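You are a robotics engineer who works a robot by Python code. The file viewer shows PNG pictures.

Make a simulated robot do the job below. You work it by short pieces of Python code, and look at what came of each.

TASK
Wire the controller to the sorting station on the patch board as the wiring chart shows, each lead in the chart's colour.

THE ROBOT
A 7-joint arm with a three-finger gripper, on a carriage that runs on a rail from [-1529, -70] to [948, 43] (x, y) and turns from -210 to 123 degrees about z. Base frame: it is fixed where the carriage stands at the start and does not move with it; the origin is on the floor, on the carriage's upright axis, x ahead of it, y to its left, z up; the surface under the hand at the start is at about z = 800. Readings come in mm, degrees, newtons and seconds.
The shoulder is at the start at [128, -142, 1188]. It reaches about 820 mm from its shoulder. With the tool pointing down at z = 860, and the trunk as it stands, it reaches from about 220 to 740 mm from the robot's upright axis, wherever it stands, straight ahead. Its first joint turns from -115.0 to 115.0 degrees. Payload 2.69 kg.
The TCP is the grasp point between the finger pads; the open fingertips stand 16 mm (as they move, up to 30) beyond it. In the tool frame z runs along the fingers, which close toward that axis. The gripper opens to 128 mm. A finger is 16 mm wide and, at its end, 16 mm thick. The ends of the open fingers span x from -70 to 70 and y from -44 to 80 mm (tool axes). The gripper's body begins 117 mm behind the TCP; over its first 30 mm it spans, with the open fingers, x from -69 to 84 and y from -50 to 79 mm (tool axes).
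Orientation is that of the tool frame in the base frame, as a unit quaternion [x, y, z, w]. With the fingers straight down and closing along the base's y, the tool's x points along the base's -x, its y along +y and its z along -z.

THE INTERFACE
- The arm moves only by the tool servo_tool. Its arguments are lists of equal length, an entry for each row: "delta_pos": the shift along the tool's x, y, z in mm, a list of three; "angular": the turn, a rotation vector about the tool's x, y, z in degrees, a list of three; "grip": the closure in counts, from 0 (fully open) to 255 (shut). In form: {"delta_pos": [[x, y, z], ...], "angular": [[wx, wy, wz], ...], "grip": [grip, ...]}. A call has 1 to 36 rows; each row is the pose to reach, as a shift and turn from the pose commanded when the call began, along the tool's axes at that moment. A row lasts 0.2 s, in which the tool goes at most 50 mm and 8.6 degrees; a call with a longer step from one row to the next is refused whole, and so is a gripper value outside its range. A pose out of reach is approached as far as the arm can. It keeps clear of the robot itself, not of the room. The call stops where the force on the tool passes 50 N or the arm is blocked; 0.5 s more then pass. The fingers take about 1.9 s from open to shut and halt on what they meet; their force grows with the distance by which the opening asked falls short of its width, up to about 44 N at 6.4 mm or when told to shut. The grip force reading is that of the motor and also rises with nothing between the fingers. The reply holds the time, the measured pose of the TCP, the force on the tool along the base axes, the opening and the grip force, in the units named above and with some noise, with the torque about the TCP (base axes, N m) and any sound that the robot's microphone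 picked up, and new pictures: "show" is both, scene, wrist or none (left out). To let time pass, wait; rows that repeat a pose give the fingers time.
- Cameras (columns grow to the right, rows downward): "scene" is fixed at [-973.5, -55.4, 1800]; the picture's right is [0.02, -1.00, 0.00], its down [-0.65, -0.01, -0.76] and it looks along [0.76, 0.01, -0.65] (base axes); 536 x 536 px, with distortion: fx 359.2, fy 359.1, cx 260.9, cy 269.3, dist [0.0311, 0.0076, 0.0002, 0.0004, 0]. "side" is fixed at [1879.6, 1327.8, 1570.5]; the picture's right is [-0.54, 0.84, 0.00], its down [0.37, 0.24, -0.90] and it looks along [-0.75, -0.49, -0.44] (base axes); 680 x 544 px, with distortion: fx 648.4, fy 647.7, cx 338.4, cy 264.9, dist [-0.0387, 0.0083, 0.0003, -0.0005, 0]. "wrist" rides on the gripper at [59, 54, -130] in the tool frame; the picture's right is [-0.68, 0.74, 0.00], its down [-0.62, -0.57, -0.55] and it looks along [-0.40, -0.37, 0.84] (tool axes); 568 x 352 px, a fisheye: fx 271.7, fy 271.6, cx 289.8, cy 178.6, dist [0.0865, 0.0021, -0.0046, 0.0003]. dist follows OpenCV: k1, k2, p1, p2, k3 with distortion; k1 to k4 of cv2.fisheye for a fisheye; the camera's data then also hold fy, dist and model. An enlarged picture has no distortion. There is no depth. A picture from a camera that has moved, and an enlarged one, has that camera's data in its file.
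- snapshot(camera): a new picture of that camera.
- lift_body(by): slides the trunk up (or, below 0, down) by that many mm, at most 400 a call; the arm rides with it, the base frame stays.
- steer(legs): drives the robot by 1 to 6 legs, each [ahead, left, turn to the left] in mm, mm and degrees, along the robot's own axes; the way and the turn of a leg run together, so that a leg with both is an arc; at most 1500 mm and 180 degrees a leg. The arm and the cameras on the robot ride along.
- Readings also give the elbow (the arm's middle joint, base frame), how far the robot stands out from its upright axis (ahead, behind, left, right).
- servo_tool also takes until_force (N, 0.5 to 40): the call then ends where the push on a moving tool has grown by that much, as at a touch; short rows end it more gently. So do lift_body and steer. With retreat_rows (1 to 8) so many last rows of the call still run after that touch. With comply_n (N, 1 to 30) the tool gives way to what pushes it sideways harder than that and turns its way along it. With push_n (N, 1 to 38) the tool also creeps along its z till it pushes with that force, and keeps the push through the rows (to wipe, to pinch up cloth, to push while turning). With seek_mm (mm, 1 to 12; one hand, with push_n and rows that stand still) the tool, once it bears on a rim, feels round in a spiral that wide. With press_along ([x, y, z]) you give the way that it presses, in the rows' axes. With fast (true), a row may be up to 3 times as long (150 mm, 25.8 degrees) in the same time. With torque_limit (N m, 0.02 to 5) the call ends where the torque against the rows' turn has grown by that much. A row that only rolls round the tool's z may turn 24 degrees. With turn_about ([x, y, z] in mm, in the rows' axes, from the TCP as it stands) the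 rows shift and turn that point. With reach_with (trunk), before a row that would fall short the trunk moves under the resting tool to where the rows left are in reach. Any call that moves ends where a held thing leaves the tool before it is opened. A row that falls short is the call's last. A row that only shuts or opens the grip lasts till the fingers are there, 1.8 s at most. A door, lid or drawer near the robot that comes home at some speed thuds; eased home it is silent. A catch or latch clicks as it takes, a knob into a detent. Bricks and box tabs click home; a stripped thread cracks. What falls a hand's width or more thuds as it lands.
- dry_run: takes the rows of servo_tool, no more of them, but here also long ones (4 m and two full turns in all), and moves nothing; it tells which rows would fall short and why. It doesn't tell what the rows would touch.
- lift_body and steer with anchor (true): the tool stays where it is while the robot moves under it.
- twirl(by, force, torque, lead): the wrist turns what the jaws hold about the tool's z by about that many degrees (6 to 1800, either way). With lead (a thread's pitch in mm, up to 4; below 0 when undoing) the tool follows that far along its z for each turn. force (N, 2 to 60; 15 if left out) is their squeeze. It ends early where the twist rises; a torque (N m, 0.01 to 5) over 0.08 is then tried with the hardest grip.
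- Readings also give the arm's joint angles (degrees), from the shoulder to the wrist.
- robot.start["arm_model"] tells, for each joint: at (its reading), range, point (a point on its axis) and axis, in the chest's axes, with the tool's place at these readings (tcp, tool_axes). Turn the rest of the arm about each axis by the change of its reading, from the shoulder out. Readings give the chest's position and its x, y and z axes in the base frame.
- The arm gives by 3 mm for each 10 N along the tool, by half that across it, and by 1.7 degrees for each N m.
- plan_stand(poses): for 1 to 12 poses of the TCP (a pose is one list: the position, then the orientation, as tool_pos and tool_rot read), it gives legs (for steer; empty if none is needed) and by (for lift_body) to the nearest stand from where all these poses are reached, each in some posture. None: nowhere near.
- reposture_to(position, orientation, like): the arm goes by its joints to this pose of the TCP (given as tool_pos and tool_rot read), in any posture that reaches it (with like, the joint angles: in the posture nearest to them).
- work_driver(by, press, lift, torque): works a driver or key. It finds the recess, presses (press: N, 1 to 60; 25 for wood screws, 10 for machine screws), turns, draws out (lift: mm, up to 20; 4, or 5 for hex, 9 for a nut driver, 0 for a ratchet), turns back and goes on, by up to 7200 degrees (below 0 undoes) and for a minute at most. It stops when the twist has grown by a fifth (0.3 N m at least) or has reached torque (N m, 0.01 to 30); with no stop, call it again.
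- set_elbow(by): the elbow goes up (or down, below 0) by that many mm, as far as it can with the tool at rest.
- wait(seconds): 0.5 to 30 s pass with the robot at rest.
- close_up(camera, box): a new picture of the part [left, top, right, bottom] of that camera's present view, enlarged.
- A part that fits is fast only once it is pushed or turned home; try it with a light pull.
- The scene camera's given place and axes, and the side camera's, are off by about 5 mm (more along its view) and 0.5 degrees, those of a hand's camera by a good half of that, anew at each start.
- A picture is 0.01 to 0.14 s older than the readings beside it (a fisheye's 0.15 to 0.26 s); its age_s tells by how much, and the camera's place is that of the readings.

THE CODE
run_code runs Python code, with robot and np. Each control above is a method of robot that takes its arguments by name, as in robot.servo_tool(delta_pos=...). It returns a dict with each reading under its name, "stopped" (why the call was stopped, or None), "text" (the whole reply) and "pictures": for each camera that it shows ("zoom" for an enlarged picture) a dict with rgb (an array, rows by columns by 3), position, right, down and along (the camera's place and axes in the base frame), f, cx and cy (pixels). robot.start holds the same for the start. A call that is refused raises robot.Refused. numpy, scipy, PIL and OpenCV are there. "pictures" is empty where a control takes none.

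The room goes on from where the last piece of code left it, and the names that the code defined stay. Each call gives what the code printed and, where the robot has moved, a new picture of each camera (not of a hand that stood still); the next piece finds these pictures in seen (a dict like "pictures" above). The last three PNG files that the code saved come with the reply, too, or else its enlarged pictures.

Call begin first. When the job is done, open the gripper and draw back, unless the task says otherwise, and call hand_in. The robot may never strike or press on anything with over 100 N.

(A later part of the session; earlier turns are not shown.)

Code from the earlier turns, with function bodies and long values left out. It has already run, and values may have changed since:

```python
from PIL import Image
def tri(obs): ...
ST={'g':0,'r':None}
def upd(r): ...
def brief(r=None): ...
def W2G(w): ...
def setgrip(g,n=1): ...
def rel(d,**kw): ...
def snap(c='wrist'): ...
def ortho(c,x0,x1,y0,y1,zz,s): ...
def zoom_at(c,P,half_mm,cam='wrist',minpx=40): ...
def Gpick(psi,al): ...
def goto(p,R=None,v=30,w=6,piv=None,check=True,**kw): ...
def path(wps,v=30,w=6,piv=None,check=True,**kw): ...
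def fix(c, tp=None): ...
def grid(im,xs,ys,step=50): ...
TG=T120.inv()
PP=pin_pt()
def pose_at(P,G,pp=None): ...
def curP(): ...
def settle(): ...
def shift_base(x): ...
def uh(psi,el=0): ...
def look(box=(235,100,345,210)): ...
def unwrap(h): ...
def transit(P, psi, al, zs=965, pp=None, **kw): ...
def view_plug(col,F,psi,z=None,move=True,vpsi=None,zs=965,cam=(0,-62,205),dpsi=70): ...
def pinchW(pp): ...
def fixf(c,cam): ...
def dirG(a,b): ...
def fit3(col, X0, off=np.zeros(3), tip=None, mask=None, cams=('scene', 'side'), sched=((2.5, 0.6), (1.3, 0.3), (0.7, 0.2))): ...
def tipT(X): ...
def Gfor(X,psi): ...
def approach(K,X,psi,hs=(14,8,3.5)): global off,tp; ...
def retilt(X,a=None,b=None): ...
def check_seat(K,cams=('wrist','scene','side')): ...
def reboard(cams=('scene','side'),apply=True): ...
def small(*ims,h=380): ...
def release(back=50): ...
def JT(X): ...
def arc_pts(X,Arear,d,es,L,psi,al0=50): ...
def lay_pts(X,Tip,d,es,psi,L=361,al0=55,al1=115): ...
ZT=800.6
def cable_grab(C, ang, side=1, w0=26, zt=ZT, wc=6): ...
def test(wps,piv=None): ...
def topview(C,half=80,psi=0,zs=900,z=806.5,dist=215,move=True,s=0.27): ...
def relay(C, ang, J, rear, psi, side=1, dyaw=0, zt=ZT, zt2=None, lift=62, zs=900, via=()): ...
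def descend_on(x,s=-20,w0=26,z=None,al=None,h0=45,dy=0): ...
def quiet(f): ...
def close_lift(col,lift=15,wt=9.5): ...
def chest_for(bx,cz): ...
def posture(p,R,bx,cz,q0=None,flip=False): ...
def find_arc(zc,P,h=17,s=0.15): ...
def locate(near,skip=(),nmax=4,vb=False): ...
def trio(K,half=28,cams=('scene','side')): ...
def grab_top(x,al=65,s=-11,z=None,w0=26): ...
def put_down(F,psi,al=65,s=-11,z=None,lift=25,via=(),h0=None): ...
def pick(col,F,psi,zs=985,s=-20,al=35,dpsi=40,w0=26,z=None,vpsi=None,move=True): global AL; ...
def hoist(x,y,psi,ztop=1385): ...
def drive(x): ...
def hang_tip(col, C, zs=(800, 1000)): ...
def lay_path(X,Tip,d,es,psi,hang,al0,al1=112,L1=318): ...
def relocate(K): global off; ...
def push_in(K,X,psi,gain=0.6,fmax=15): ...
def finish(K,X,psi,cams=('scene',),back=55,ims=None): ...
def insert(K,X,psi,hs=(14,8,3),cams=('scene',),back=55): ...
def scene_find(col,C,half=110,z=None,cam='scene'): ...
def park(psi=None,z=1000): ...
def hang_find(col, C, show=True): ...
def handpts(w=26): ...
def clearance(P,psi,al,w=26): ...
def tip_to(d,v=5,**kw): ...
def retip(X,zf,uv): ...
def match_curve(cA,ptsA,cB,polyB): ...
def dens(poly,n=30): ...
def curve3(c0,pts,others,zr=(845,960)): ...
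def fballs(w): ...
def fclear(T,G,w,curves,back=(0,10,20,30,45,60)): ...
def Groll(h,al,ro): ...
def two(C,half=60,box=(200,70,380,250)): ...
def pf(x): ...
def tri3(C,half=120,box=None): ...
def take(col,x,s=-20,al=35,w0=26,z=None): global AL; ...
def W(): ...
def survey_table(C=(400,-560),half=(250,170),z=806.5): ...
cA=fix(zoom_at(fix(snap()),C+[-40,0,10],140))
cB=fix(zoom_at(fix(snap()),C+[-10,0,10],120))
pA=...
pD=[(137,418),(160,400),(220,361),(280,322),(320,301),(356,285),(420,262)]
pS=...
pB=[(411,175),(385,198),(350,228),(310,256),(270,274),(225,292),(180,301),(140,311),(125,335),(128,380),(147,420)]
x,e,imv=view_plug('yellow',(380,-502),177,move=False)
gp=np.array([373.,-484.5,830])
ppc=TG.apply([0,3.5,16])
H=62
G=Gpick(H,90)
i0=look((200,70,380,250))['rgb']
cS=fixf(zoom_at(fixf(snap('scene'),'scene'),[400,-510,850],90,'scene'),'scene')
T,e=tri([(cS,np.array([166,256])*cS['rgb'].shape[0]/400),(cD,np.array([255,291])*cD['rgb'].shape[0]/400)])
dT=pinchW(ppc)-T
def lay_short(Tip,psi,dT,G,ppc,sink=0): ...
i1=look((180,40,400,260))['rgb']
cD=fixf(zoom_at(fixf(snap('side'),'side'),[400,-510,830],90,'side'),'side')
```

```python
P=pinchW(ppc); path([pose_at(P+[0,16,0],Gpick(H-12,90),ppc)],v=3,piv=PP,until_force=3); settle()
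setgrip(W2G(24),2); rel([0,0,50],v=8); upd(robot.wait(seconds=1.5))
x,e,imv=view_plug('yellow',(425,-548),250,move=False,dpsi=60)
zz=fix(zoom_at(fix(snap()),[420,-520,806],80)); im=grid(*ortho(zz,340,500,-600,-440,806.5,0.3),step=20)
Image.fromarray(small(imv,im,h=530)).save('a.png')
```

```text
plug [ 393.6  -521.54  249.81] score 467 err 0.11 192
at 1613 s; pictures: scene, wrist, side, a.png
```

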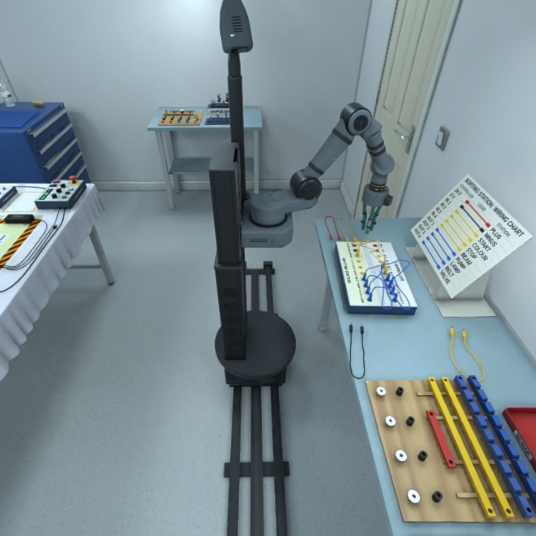

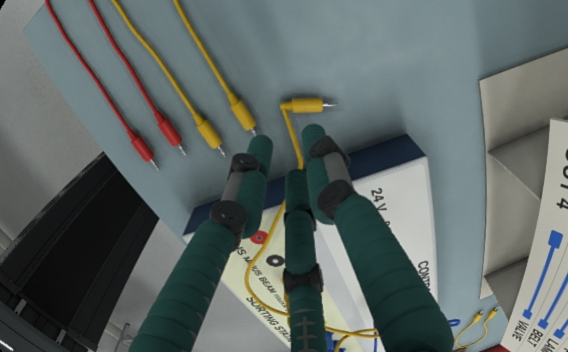

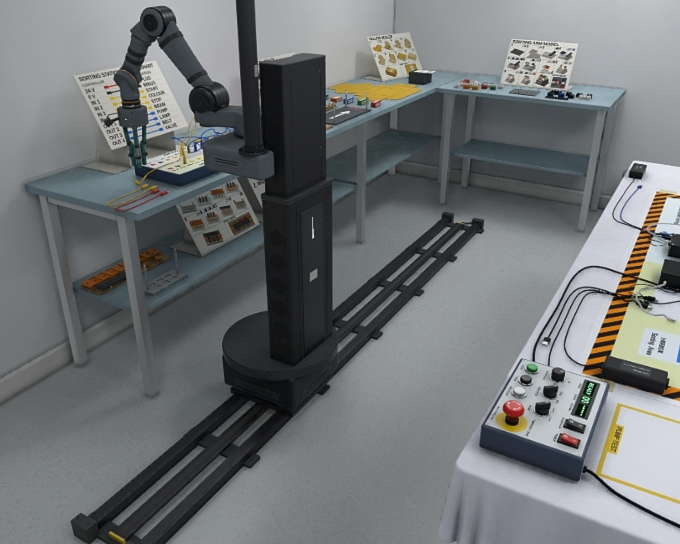

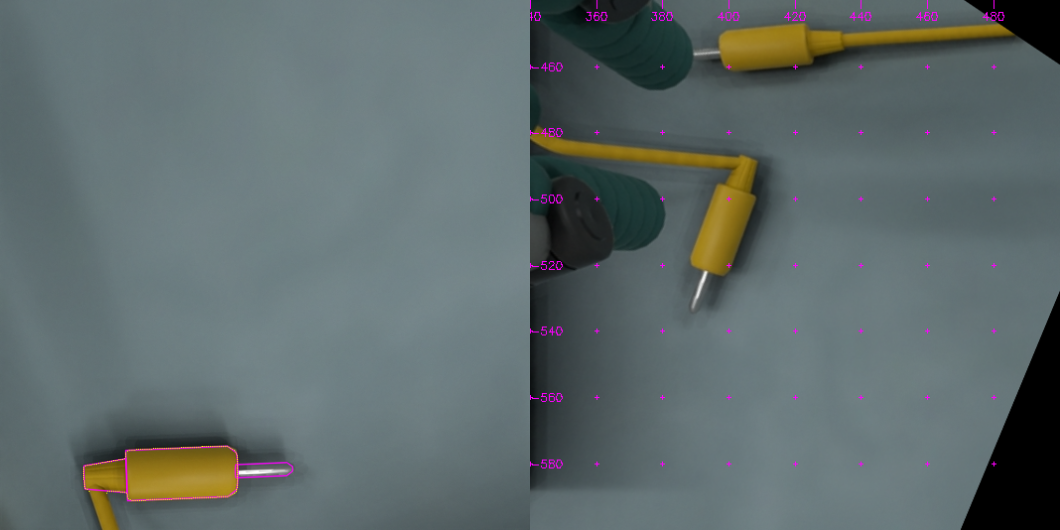

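```python
for bx in (-50,50,150,255):
    for P_,h,al in (([397,-511,806],250,65),([407,-511,806],270,65),([407,-503,806],270,35),([407,-503,860],270,35)):
        p,R=pose_at(P_,Gpick(h,al)); b=posture(p,R,bx,1125); print(bx,h,al,round(b[0],1),b[1].round().tolist(),round(b[2],1))
print(clearance([407,-503,806.5],270,35),clearance([397,-511,806.5],250,65))
```

```text
-50 250 65 46.4 [-36.0, -25.0, 59.0, 79.0, -51.0, 51.0, -54.0] 0.0
-50 270 65 31.7 [-31.0, -31.0, 55.0, 89.0, -55.0, 37.0, -58.0] 0.0
-50 270 35 54.6 [-25.0, -56.0, 68.0, 92.0, -101.0, 64.0, -11.0] 0.0
-50 270 35 48.6 [-27.0, -55.0, 59.0, 98.0, -99.0, 65.0, -16.0] 0.0
50 250 65 33.0 [-21.0, -38.0, 50.0, 103.0, -60.0, 38.0, -36.0] 0.0
50 270 65 23.4 [-11.0, -49.0, 49.0, 107.0, -70.0, 28.0, -38.0] 0.0
50 270 35 37.9 [-7.0, -74.0, 64.0, 109.0, -110.0, 64.0, 5.0] 0.0
50 270 35 31.5 [-9.0, -72.0, 54.0, 115.0, -107.0, 64.0, -0.0] 0.0
150 250 65 26.6 [-0.0, -56.0, 46.0, 115.0, -72.0, 32.0, -21.0] 0.0
150 270 65 20.1 [14.0, -71.0, 46.0, 114.0, -82.0, 25.0, -26.0] 0.0
150 270 35 23.0 [8.0, -88.0, 63.0, 124.0, -122.0, 66.0, 20.0] 0.0
150 270 35 16.7 [7.0, -86.0, 51.0, 130.0, -118.0, 65.0, 14.0] 0.0
255 250 65 23.0 [25.0, -75.0, 44.0, 121.0, -83.0, 28.0, -14.0] 0.0
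255 270 65 16.4 [41.0, -89.0, 46.0, 116.0, -93.0, 22.0, -22.0] 0.0
255 270 35 8.7 [23.0, -96.0, 64.0, 138.0, -140.0, 75.0, 33.0] 0.0
255 270 35 2.6 [23.0, -95.0, 51.0, 144.0, -135.0, 71.0, 28.0] 0.0
{'board': 60.4, 'plug': (76.1, 'BEAM'), 'chart': 282.2} {'board': 102.0, 'plug': (100.7, 'BEAM'), 'chart': 232.1}
at 1613 s; pictures: none, as the robot has not moved
```

```python
transit([430,-530,950],150,85,zs=950); shift_base(-30)
x,e,imv=view_plug('yellow',(393.6,-521.5),250,zs=940,vpsi=235,dpsi=30); brief()
grab_top(x); i0=look()['rgb']
put_down((408,-524),273,lift=8,h0=x[2])
x,e,imv2=view_plug('yellow',(408,-524),272,move=False,dpsi=40)
zz=fix(zoom_at(fix(snap()),[405,-505,806],70)); im=grid(*ortho(zz,335,475,-570,-430,806.5,0.3),step=20)
Image.fromarray(small(imv,i0,imv2,im,h=420)).save('a.png'); brief()
```

```text
base [14.3, 2.1, -88.6] None
plug [ 392.22 -520.99  249.82] score 571 err 0.12 218
pos [428.7, -505.1, 878.7] F [0.04, -0.19, 0.16] w 23.8 gf 0.0 q [-23.7, -30.1, 54.2, 72.7, -29.4, 62.9, -69.5] stop None
touch along,side,z [-0.7   0.66 -1.62]
w 15.8 gf 12.5
plug [ 408.22 -529.51  280.37] score 122 err 0.32 32
pos [406.2, -507.3, 884.3] F [-0.07, -0.06, -0.16] w 26.9 gf 0.0 q [-15.1, -46.0, 43.9, 100.6, -54.8, 35.5, -61.0] stop None
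at 1653 s; pictures: scene, wrist, side, a.png
```

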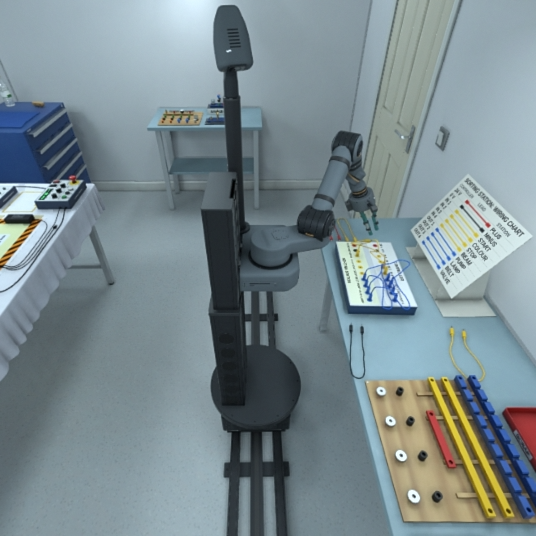

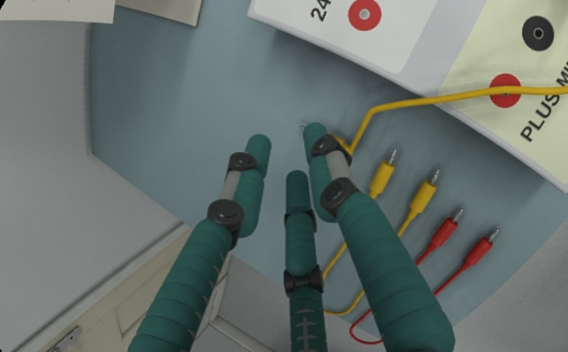

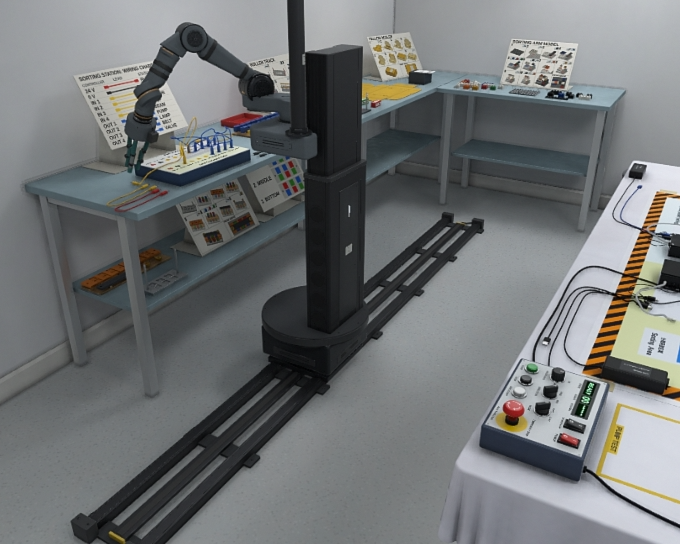

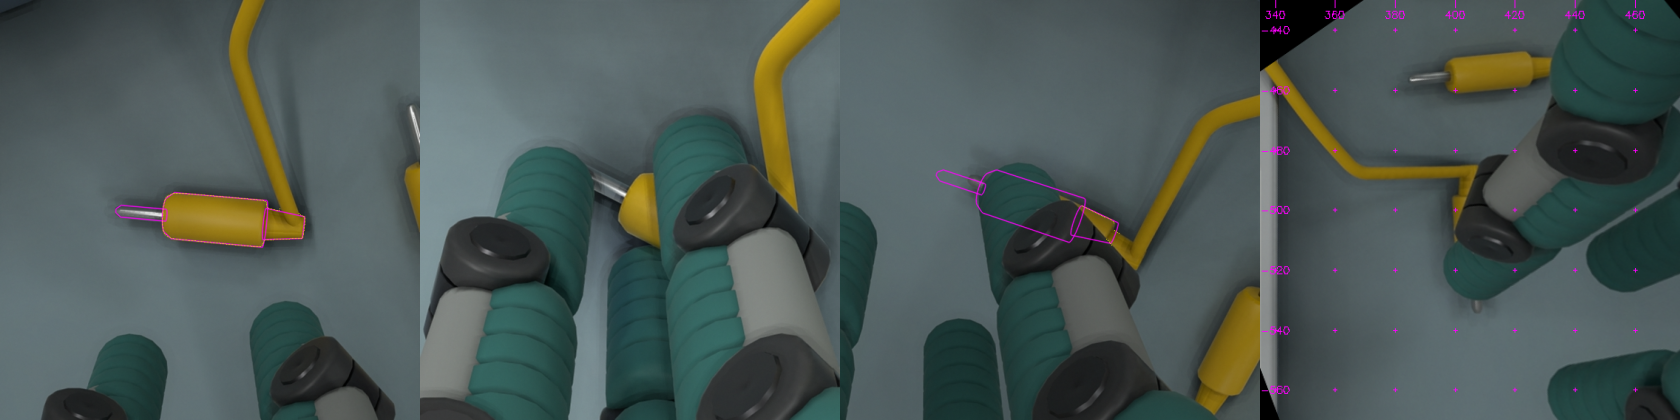

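```python
x,e,imv=view_plug('yellow',(405,-521),273,zs=900,vpsi=255,dpsi=30); Image.fromarray(imv).save('b.png'); brief()
assert e<0.25
X=take('yellow',x)
```

```text
plug [ 406.72 -521.96  273.02] score 593 err 0.13 220
pos [433.5, -497.0, 877.3] F [0.35, -0.01, -0.43] w 26.9 gf 0.1 q [-23.8, -30.9, 50.4, 81.2, -27.1, 53.2, -84.3] stop None
touch along,side,z [0.75 3.   0.25]
touch along,side,z [-0.28 -0.4   0.28]
preload 2.59 w 16.4 15.9 gf 25.8 F [0.32, -0.41, 3.48]
inhand [ 0.89 50.18 25.21] 0.08 pinch s 23.7 offset -1.63 w 15.5
pos [403.7, -484.6, 842.7] F [-0.28, -0.31, -0.22] w 15.5 gf 24.6 q [-7.6, -74.8, 63.5, 103.6, -107.3, 63.6, -3.0] stop None
at 1680 s; pictures: scene, wrist, side, b.png, a.png
```

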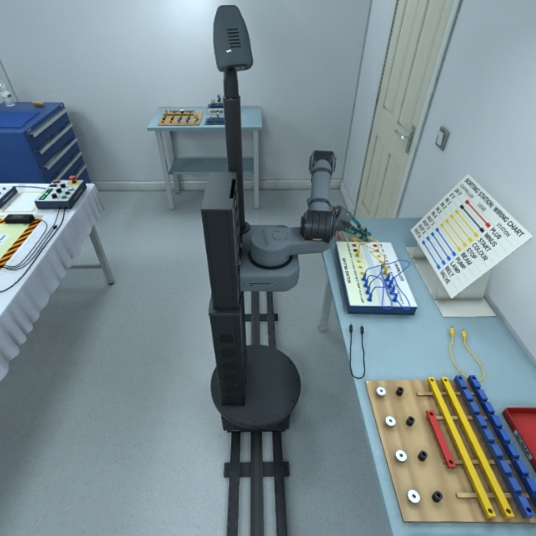

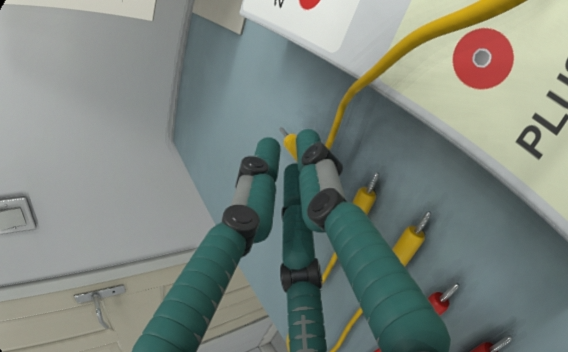

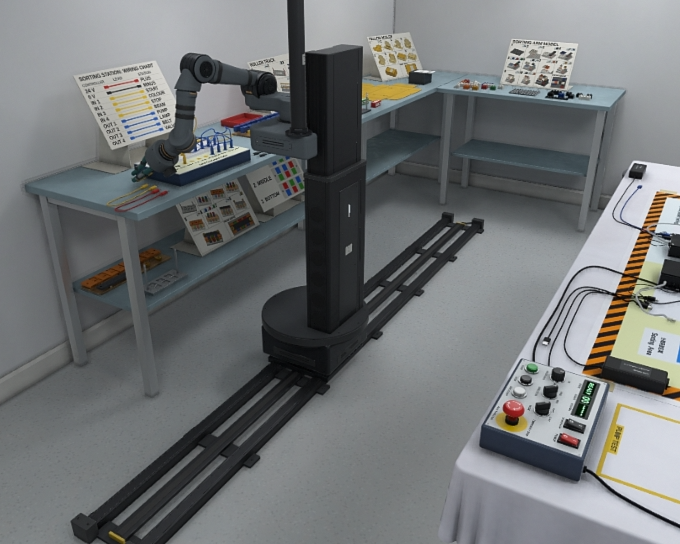

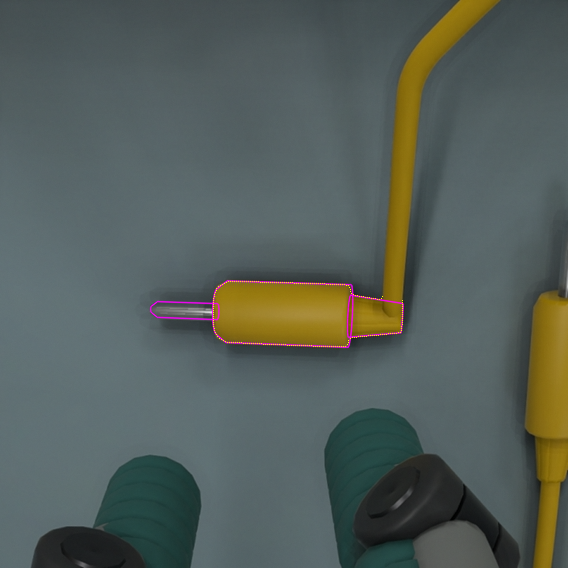

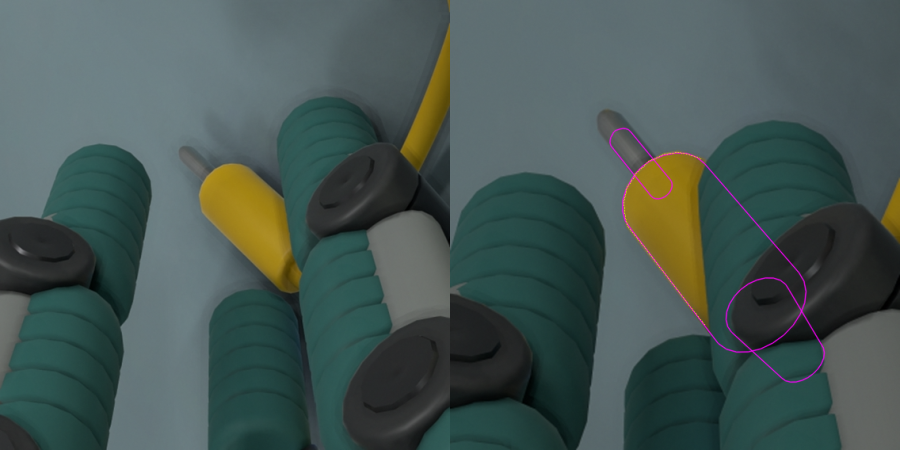

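```python
wp=[pose_at([400,-497,880],Gpick(273,42)),pose_at([365,-495,950],Gpick(268,48)),pose_at([300,-495,1000],Gpick(258,52))]
print(test(wp,PP)); print(ST['r']['trunk travel left (down, up)'],ST['r'].get('chest'),[k for k in ST['r']])
path(wp,v=8,w=4,piv=PP); W()
upd(robot.lift_body(by=175,until_force=4)); W(); print(curP())
i1=look((180,40,400,260))['rgb']; cD=fixf(zoom_at(fixf(snap('side'),'side'),[230,-495,1030],200,'side'),'side'); cS=fixf(zoom_at(fixf(snap('scene'),'scene'),[230,-495,1030],200,'scene'),'scene')
Image.fromarray(small(i1,cS['rgb'],cD['rgb'],h=500)).save('a.png')
```

```text
('every row is in reach', [-11.0, -58.0, 17.0, 118.0, -67.0, 61.0, -49.0])
[-743.0, 247.0] None ['stopped', 'text', 'clock', 'tool_pos', 'tool_rot', 'wrist_force', 'mean force', 'ft_torque', 'grip_width', 'grip_force', 'joint angles', 'elbow', 'trunk travel left (down, up)', 'robot x, y, heading', 'stands out', 'chest position', 'chest axes', 'pictures']
w 15.5 gf 24.6 q [-11.0, -58.0, 18.0, 117.0, -67.0, 61.0, -50.0]
w 15.5 gf 25.0 q [-12.0, -58.0, 17.0, 117.0, -67.0, 61.0, -51.0]
[ 301.33 -497.09 1177.55]
at 1698 s; pictures: scene, wrist, side, a.png
```

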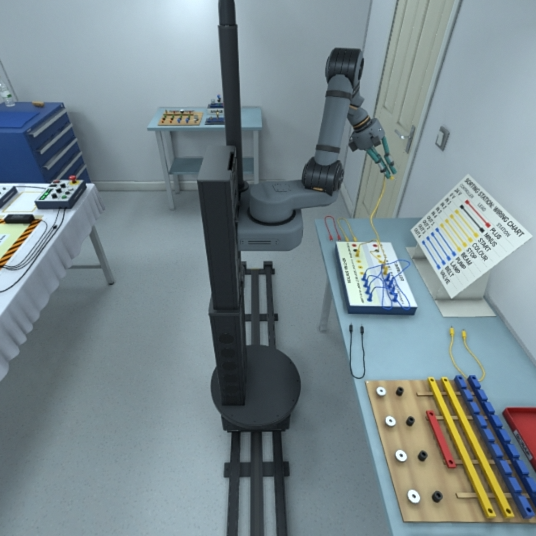

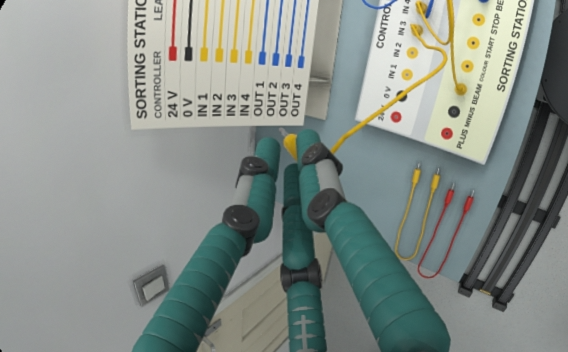

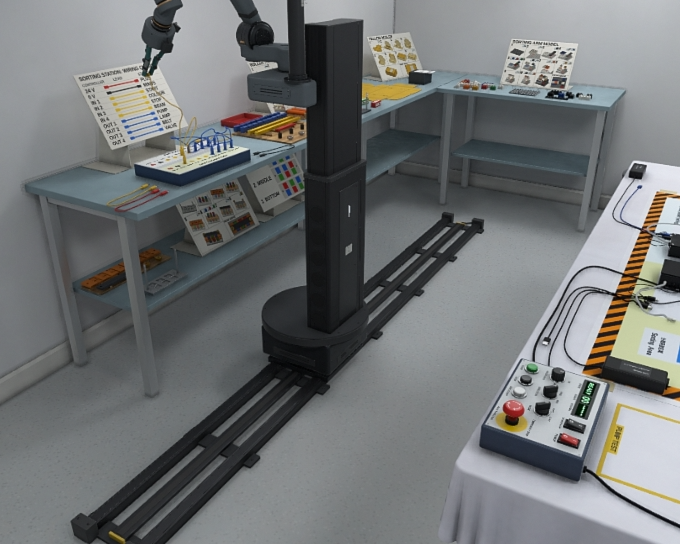

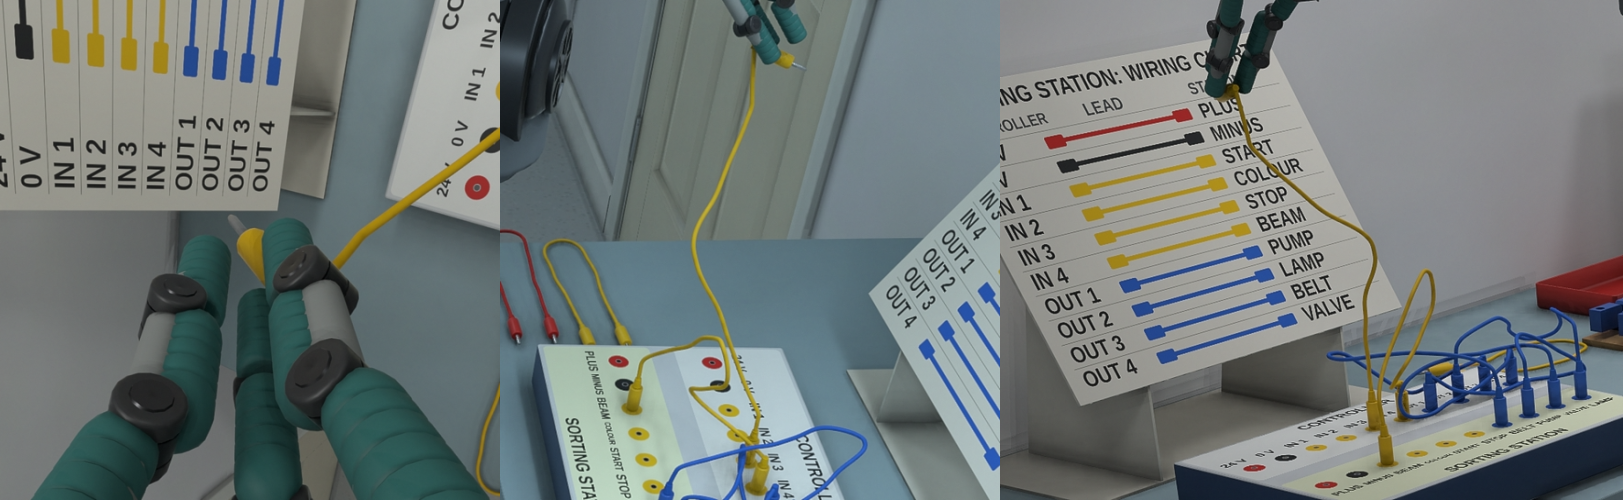

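```python
wp=[pose_at([290,-497,1178],Gpick(225,52)),pose_at([275,-497,1180],Gpick(190,52)),pose_at([255,-497,1185],Gpick(155,54)),pose_at([225,-497,1190],Gpick(125,60)),pose_at([140,-490,1195],Gpick(105,70)),pose_at([40,-475,1175],Gpick(100,80))]
print(test(wp,PP)); path(wp,v=15,w=5,piv=PP,until_force=4); W(); print(curP())
shift_base(-320); W()
i1=look((180,40,400,260))['rgb']; cD=fixf(zoom_at(fixf(snap('side'),'side'),[100,-495,1030],200,'side'),'side'); cS=fixf(zoom_at(fixf(snap('scene'),'scene'),[100,-495,1030],200,'scene'),'scene')
Image.fromarray(small(i1,cS['rgb'],cD['rgb'],h=500)).save('a.png')
```

```text
('every row is in reach', [-48.0, 63.0, 23.0, 93.0, -30.0, 88.0, -18.0])
w 15.5 gf 24.9 q [-41.0, 54.0, 20.0, 98.0, -28.0, 85.0, -14.0]
[  40.91 -477.31 1176.18]
base [-344.5, -15.1, -88.4] None
w 15.5 gf 24.5 q [-58.0, 27.0, 37.0, 68.0, -27.0, 101.0, 20.0]
at 1720 s; pictures: scene, wrist, side, a.png
```

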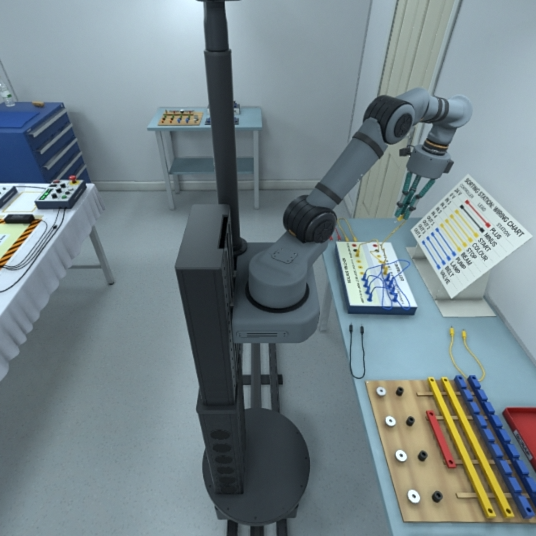

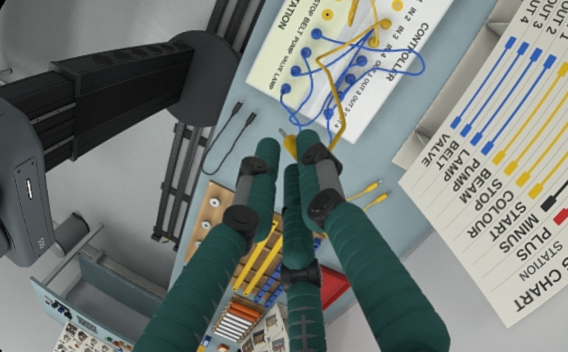

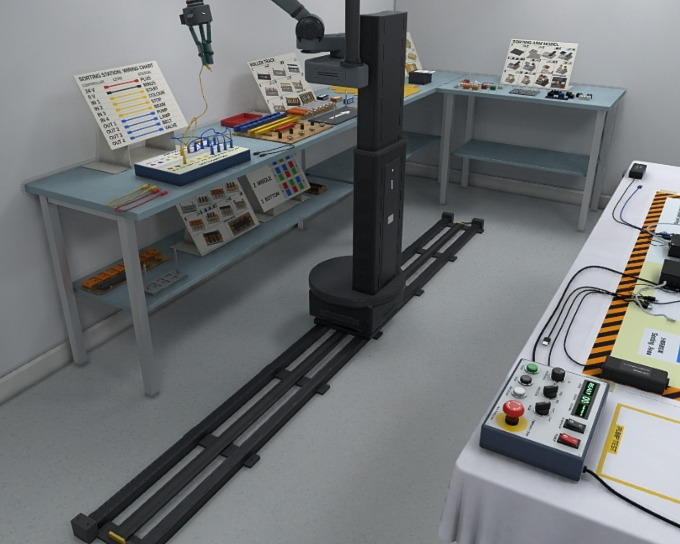

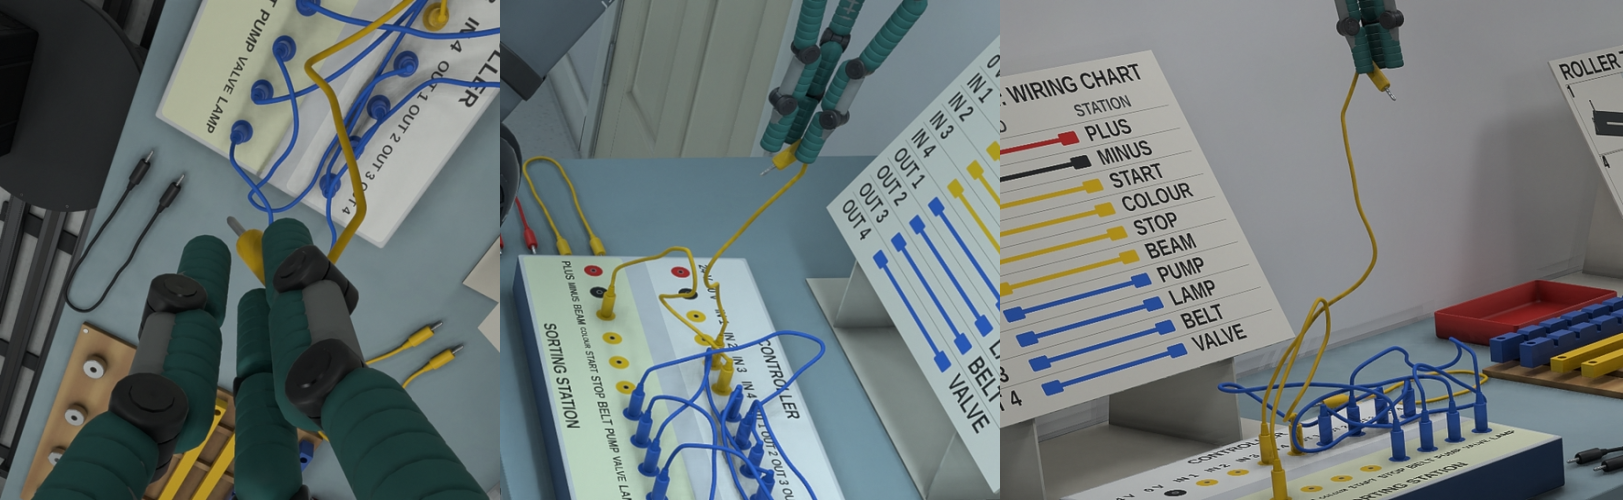

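```python
path([pose_at([-70,-455,1100],Gpick(100,90))],v=12,piv=PP,until_force=4); upd(robot.lift_body(by=-90,until_force=4)); upd(robot.lift_body(by=-85,anchor=True)); W(); print(curP(),ST['r']['chest position'])
wp=[pose_at([-70,-430,975],Gpick(100,92)),pose_at([10,-390,950],Gpick(100,102)),pose_at([110,-392,925],Gpick(100,115))]
print(test(wp,PP)); path(wp,v=10,w=4,piv=PP,until_force=4); settle(); W()
K='STOP'; PSI=100; off,n=locate(K,vb=True)
X1,im=fit3('yellow',[0,3,44,33,8],off,cams=('scene','side')); X2,im2=fit3('yellow',X1,off,cams=('scene','side'))
Image.fromarray(im2).save('a.png'); Image.fromarray(tri3([90,-460,900],150)).save('b.png')
```

```text
w 15.5 gf 24.3 q [-69.0, 50.0, 17.0, 100.0, -21.0, 75.0, 20.0]
[ -68.39 -454.89 1010.21] [-340.6, -15.9, 1127.1]
('every row is in reach', [-108.0, 59.0, 32.0, 107.0, -45.0, 31.0, 93.0])
w 15.5 gf 24.9 q [-100.0, 50.0, 28.0, 112.0, -47.0, 30.0, 98.0]
loc [('STOP', 1, np.float64(9.62)), ('START', 1, np.float64(9.62)), ('COLOUR', 1, np.float64(9.56)), ('BELT', 0.4, np.float64(9.6))] [ 0.4  -1.7  -0.03] res 0.05
fit3 [-2.31  2.19 44.44 36.8  -5.63] [135, 35, 74] [0.13, 0.26, 0.25]
fit3 [-2.29  2.19 44.47 36.85 -5.63] [134, 37, 73] [0.13, 0.26, 0.26]
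at 1744 s; pictures: scene, wrist, side, a.png, b.png
```

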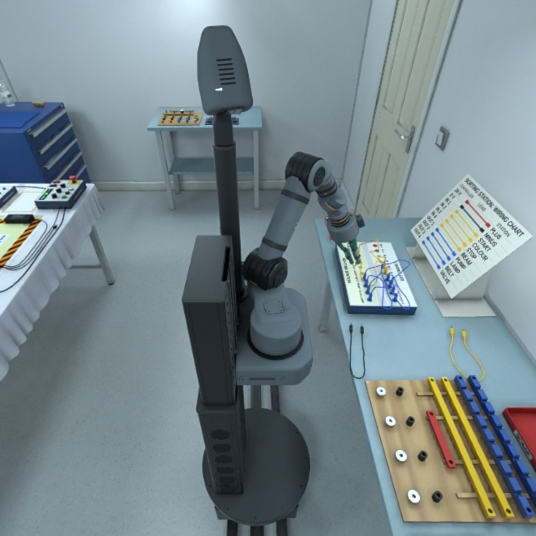

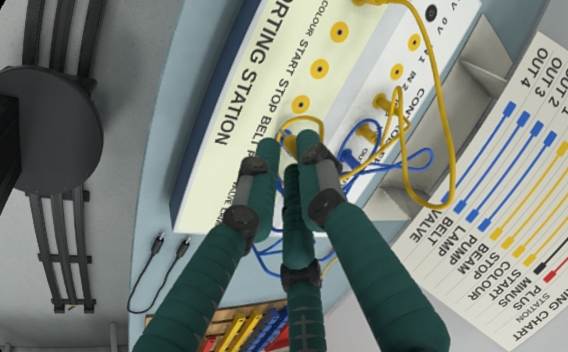

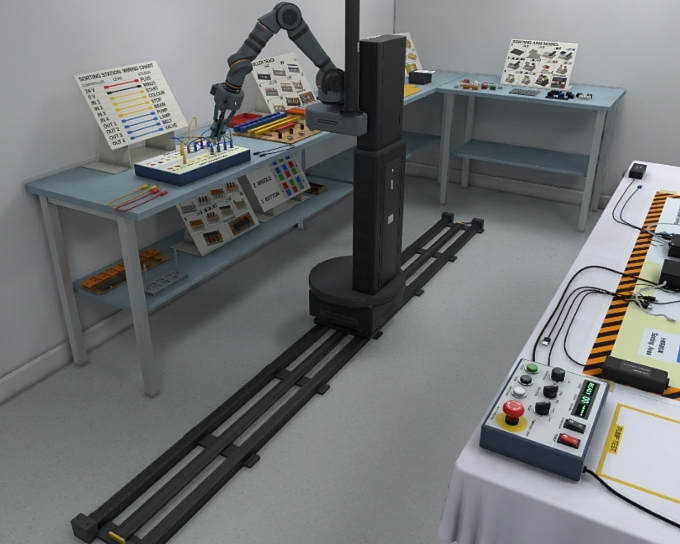

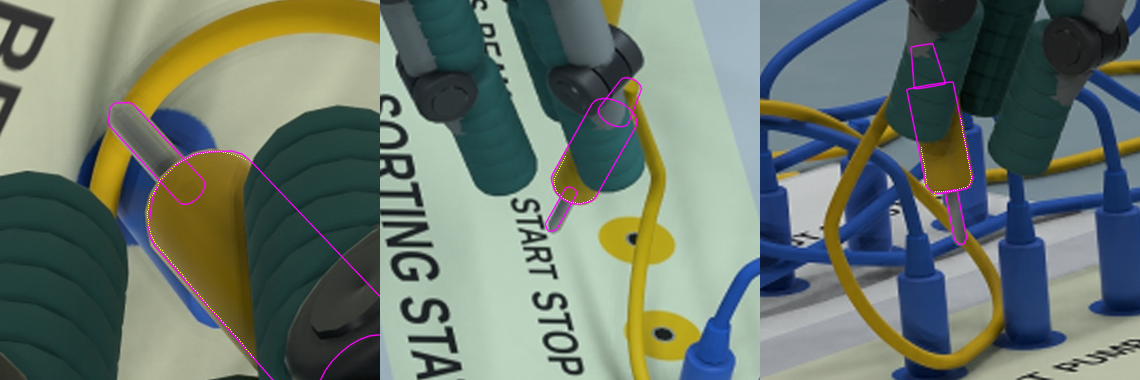

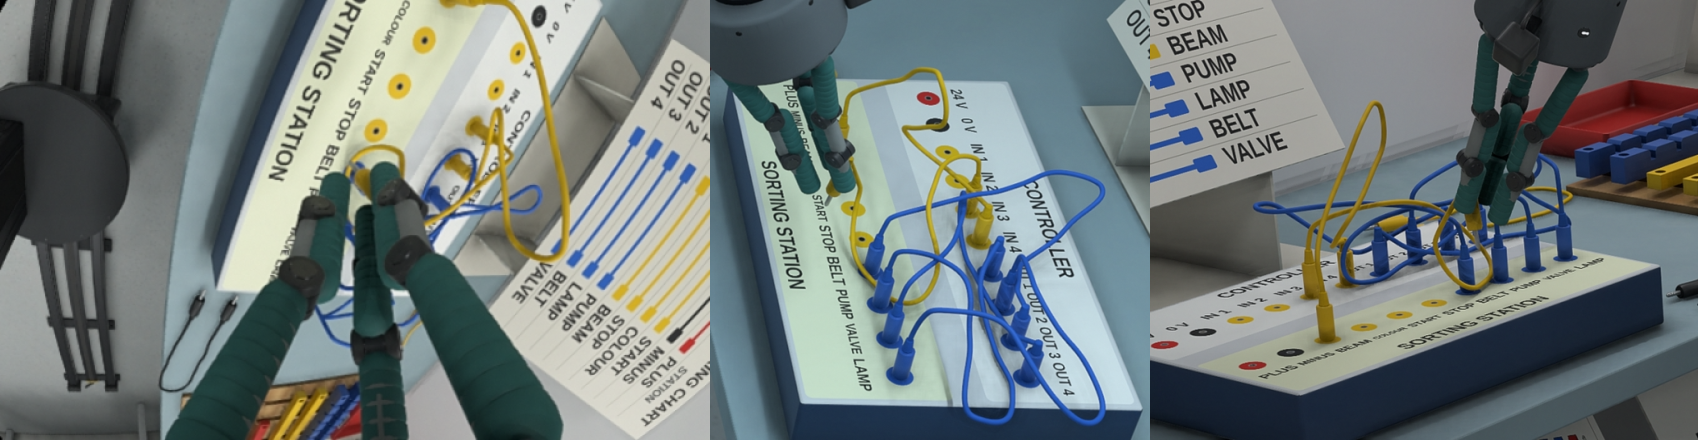

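```python
X=X2.copy(); tp=tipT(X); G=Gfor(X,PSI)
shift_base(-290) if False else None
wp=[pose_at([130,-400,990],Gpick(100,112)),pose_at([145,-405,1060],Gpick(100,108))]
print(test(wp,PP)); path(wp,v=8,w=4,piv=PP,until_force=3); settle(); W()
Image.fromarray(tri3([120,-460,940],150)).save('b.png')
```

```text
('every row is in reach', [-82.0, 28.0, 22.0, 83.0, -35.0, 74.0, 60.0])
w 15.5 gf 24.1 q [-83.0, 29.0, 22.0, 84.0, -35.0, 74.0, 61.0]
at 1751 s; pictures: scene, wrist, side, b.png
```

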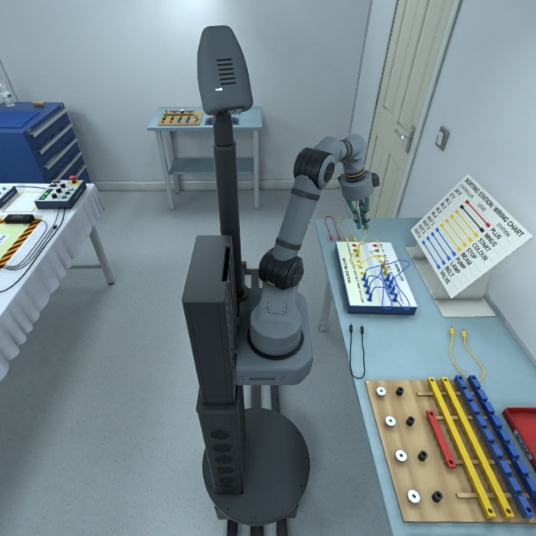

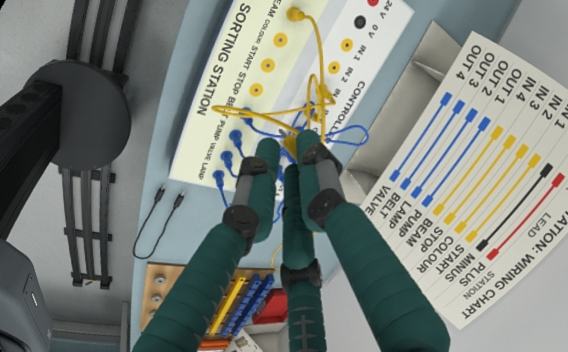

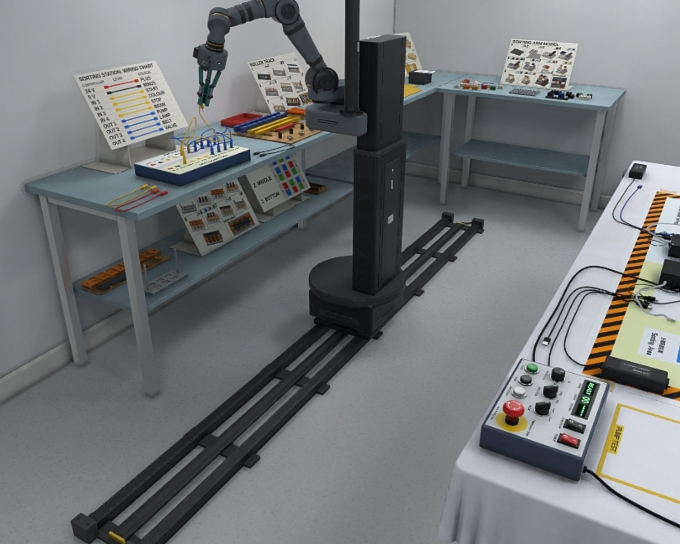

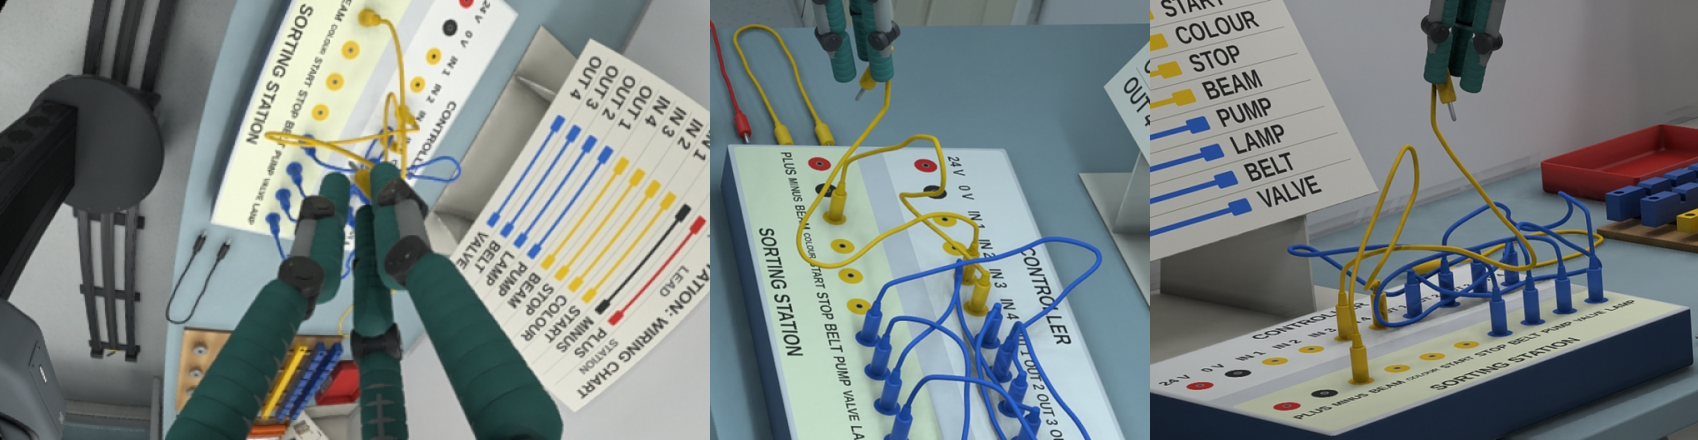

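```python
wp=[pose_at([140,-300,1020],Gpick(100,98)),pose_at([130,-200,960],Gpick(100,90)),pose_at([125,-180,905],Gpick(100,88))]
print(test(wp,PP)); r=path(wp,v=10,w=4,piv=PP,until_force=2.5); settle(); W(); print(curP()); i0=tri3([130,-380,900],170)
wp=[pose_at([124,-260,900],Gpick(100,95)),pose_at([124,-330,900],Gpick(100,105))]
r=path(wp,v=6,w=4,piv=PP,until_force=2.5); settle(); W(); i1=tri3([130,-420,900],170)
Image.fromarray(np.vstack([i0,i1])).save('b.png')
```

```text
('every row is in reach', [-98.0, 33.0, 26.0, 113.0, -10.0, 49.0, 72.0])
w 15.5 gf 24.6 q [-96.0, 31.0, 26.0, 114.0, -10.0, 48.0, 73.0]
[ 124.94 -179.19  903.16]
w 15.5 gf 24.1 q [-93.0, 37.0, 29.0, 112.0, -32.0, 36.0, 87.0]
at 1770 s; pictures: scene, wrist, side, b.png
```

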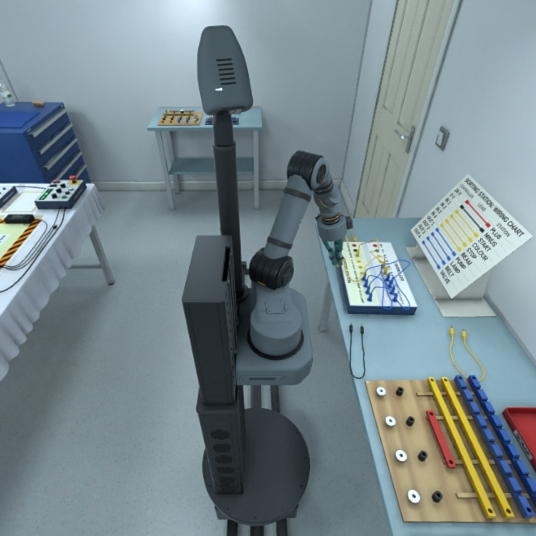

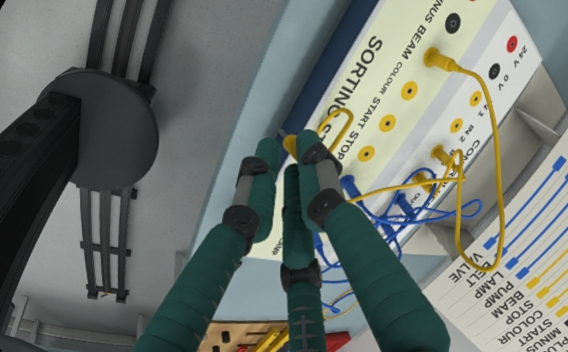

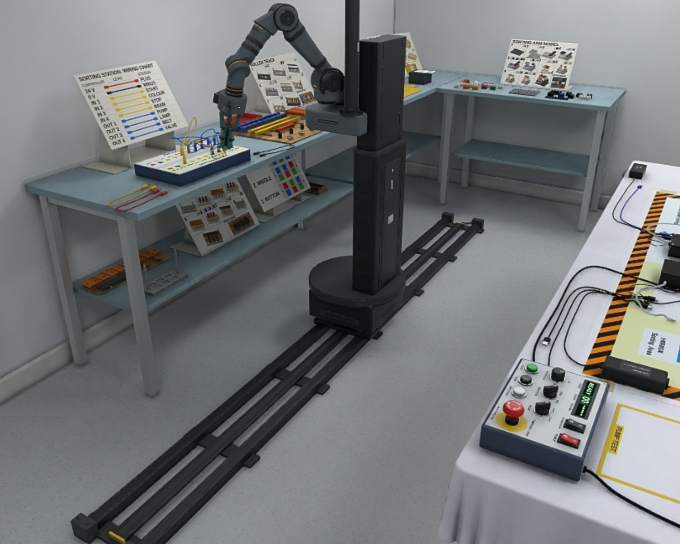

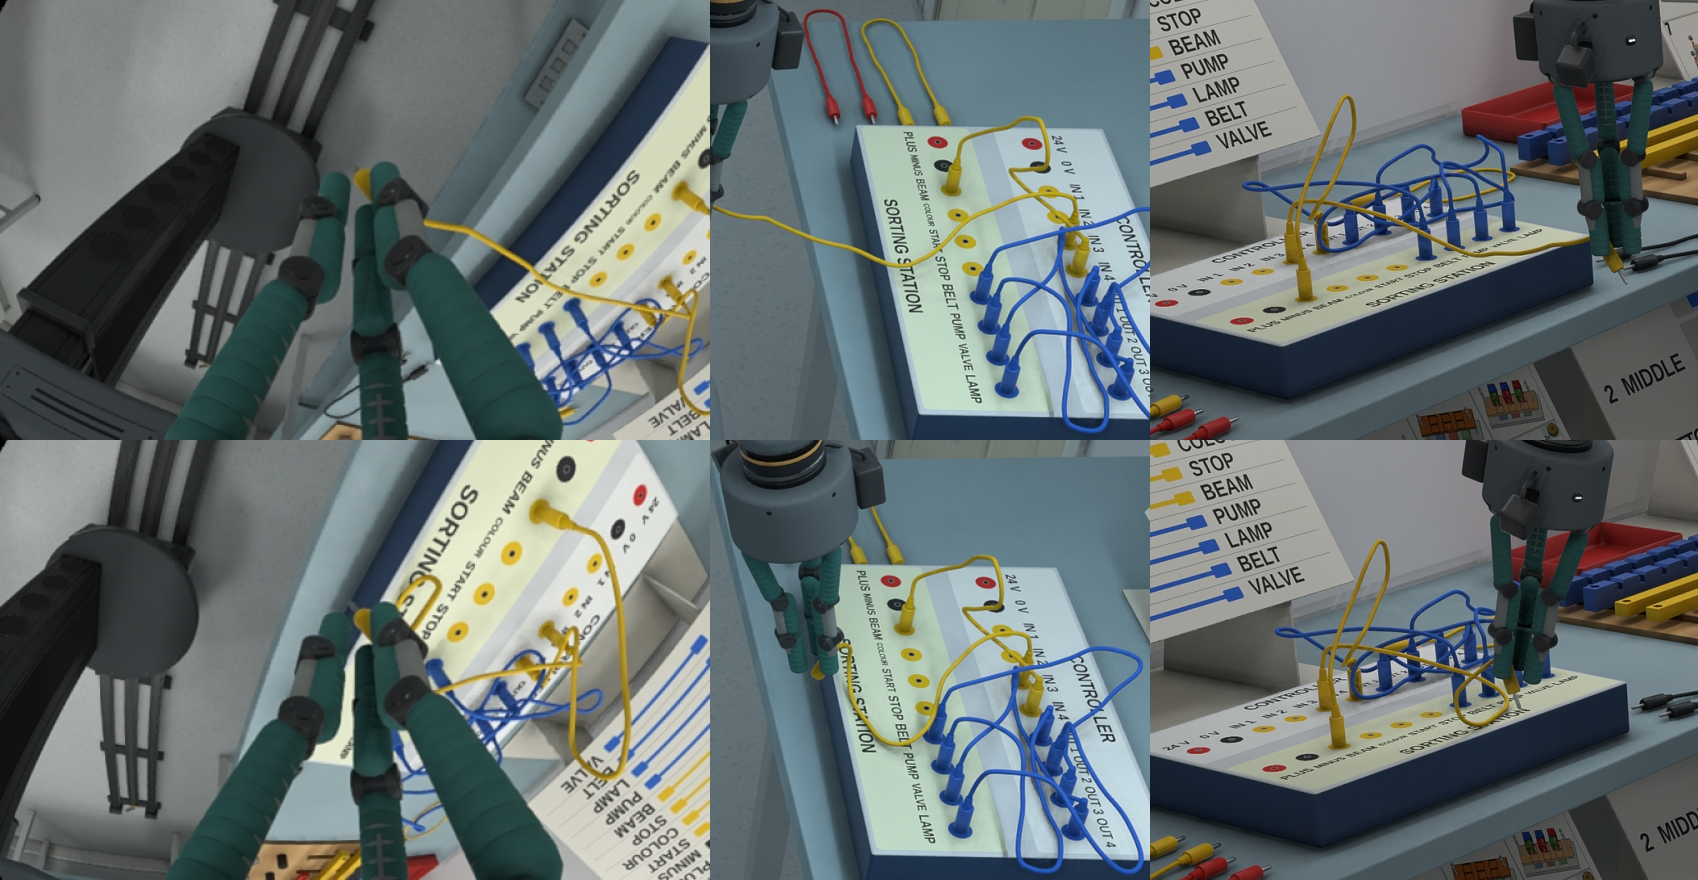

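```python
wp=[pose_at([124,-330,1040],Gpick(100,95)),pose_at([20,-420,1100],Gpick(100,88)),pose_at([-100,-470,1060],Gpick(100,85)),pose_at([-165,-485,985],Gpick(100,85))]
print(test(wp,PP)); r=path(wp,v=12,w=4,piv=PP,until_force=2.5); upd(robot.wait(seconds=2)); W(); print(curP()); i0=tri3([0,-480,920],190)
wp=[pose_at([-60,-475,988],Gpick(100,90)),pose_at([40,-465,982],Gpick(100,97))]
r=path(wp,v=6,w=4,piv=PP,until_force=2.5); settle(); W(); i1=tri3([60,-480,920],170)
Image.fromarray(np.vstack([i0,i1])).save('b.png')
```

```text
('every row is in reach', [-48.0, 39.0, 17.0, 106.0, -20.0, 73.0, 10.0])
w 15.5 gf 23.9 q [-48.0, 39.0, 17.0, 106.0, -20.0, 73.0, 10.0]
[-164.69 -485.86  983.65]
w 15.5 gf 23.8 q [-67.0, 30.0, 23.0, 98.0, -21.0, 62.0, 43.0]
at 1803 s; pictures: scene, wrist, side, b.png
```

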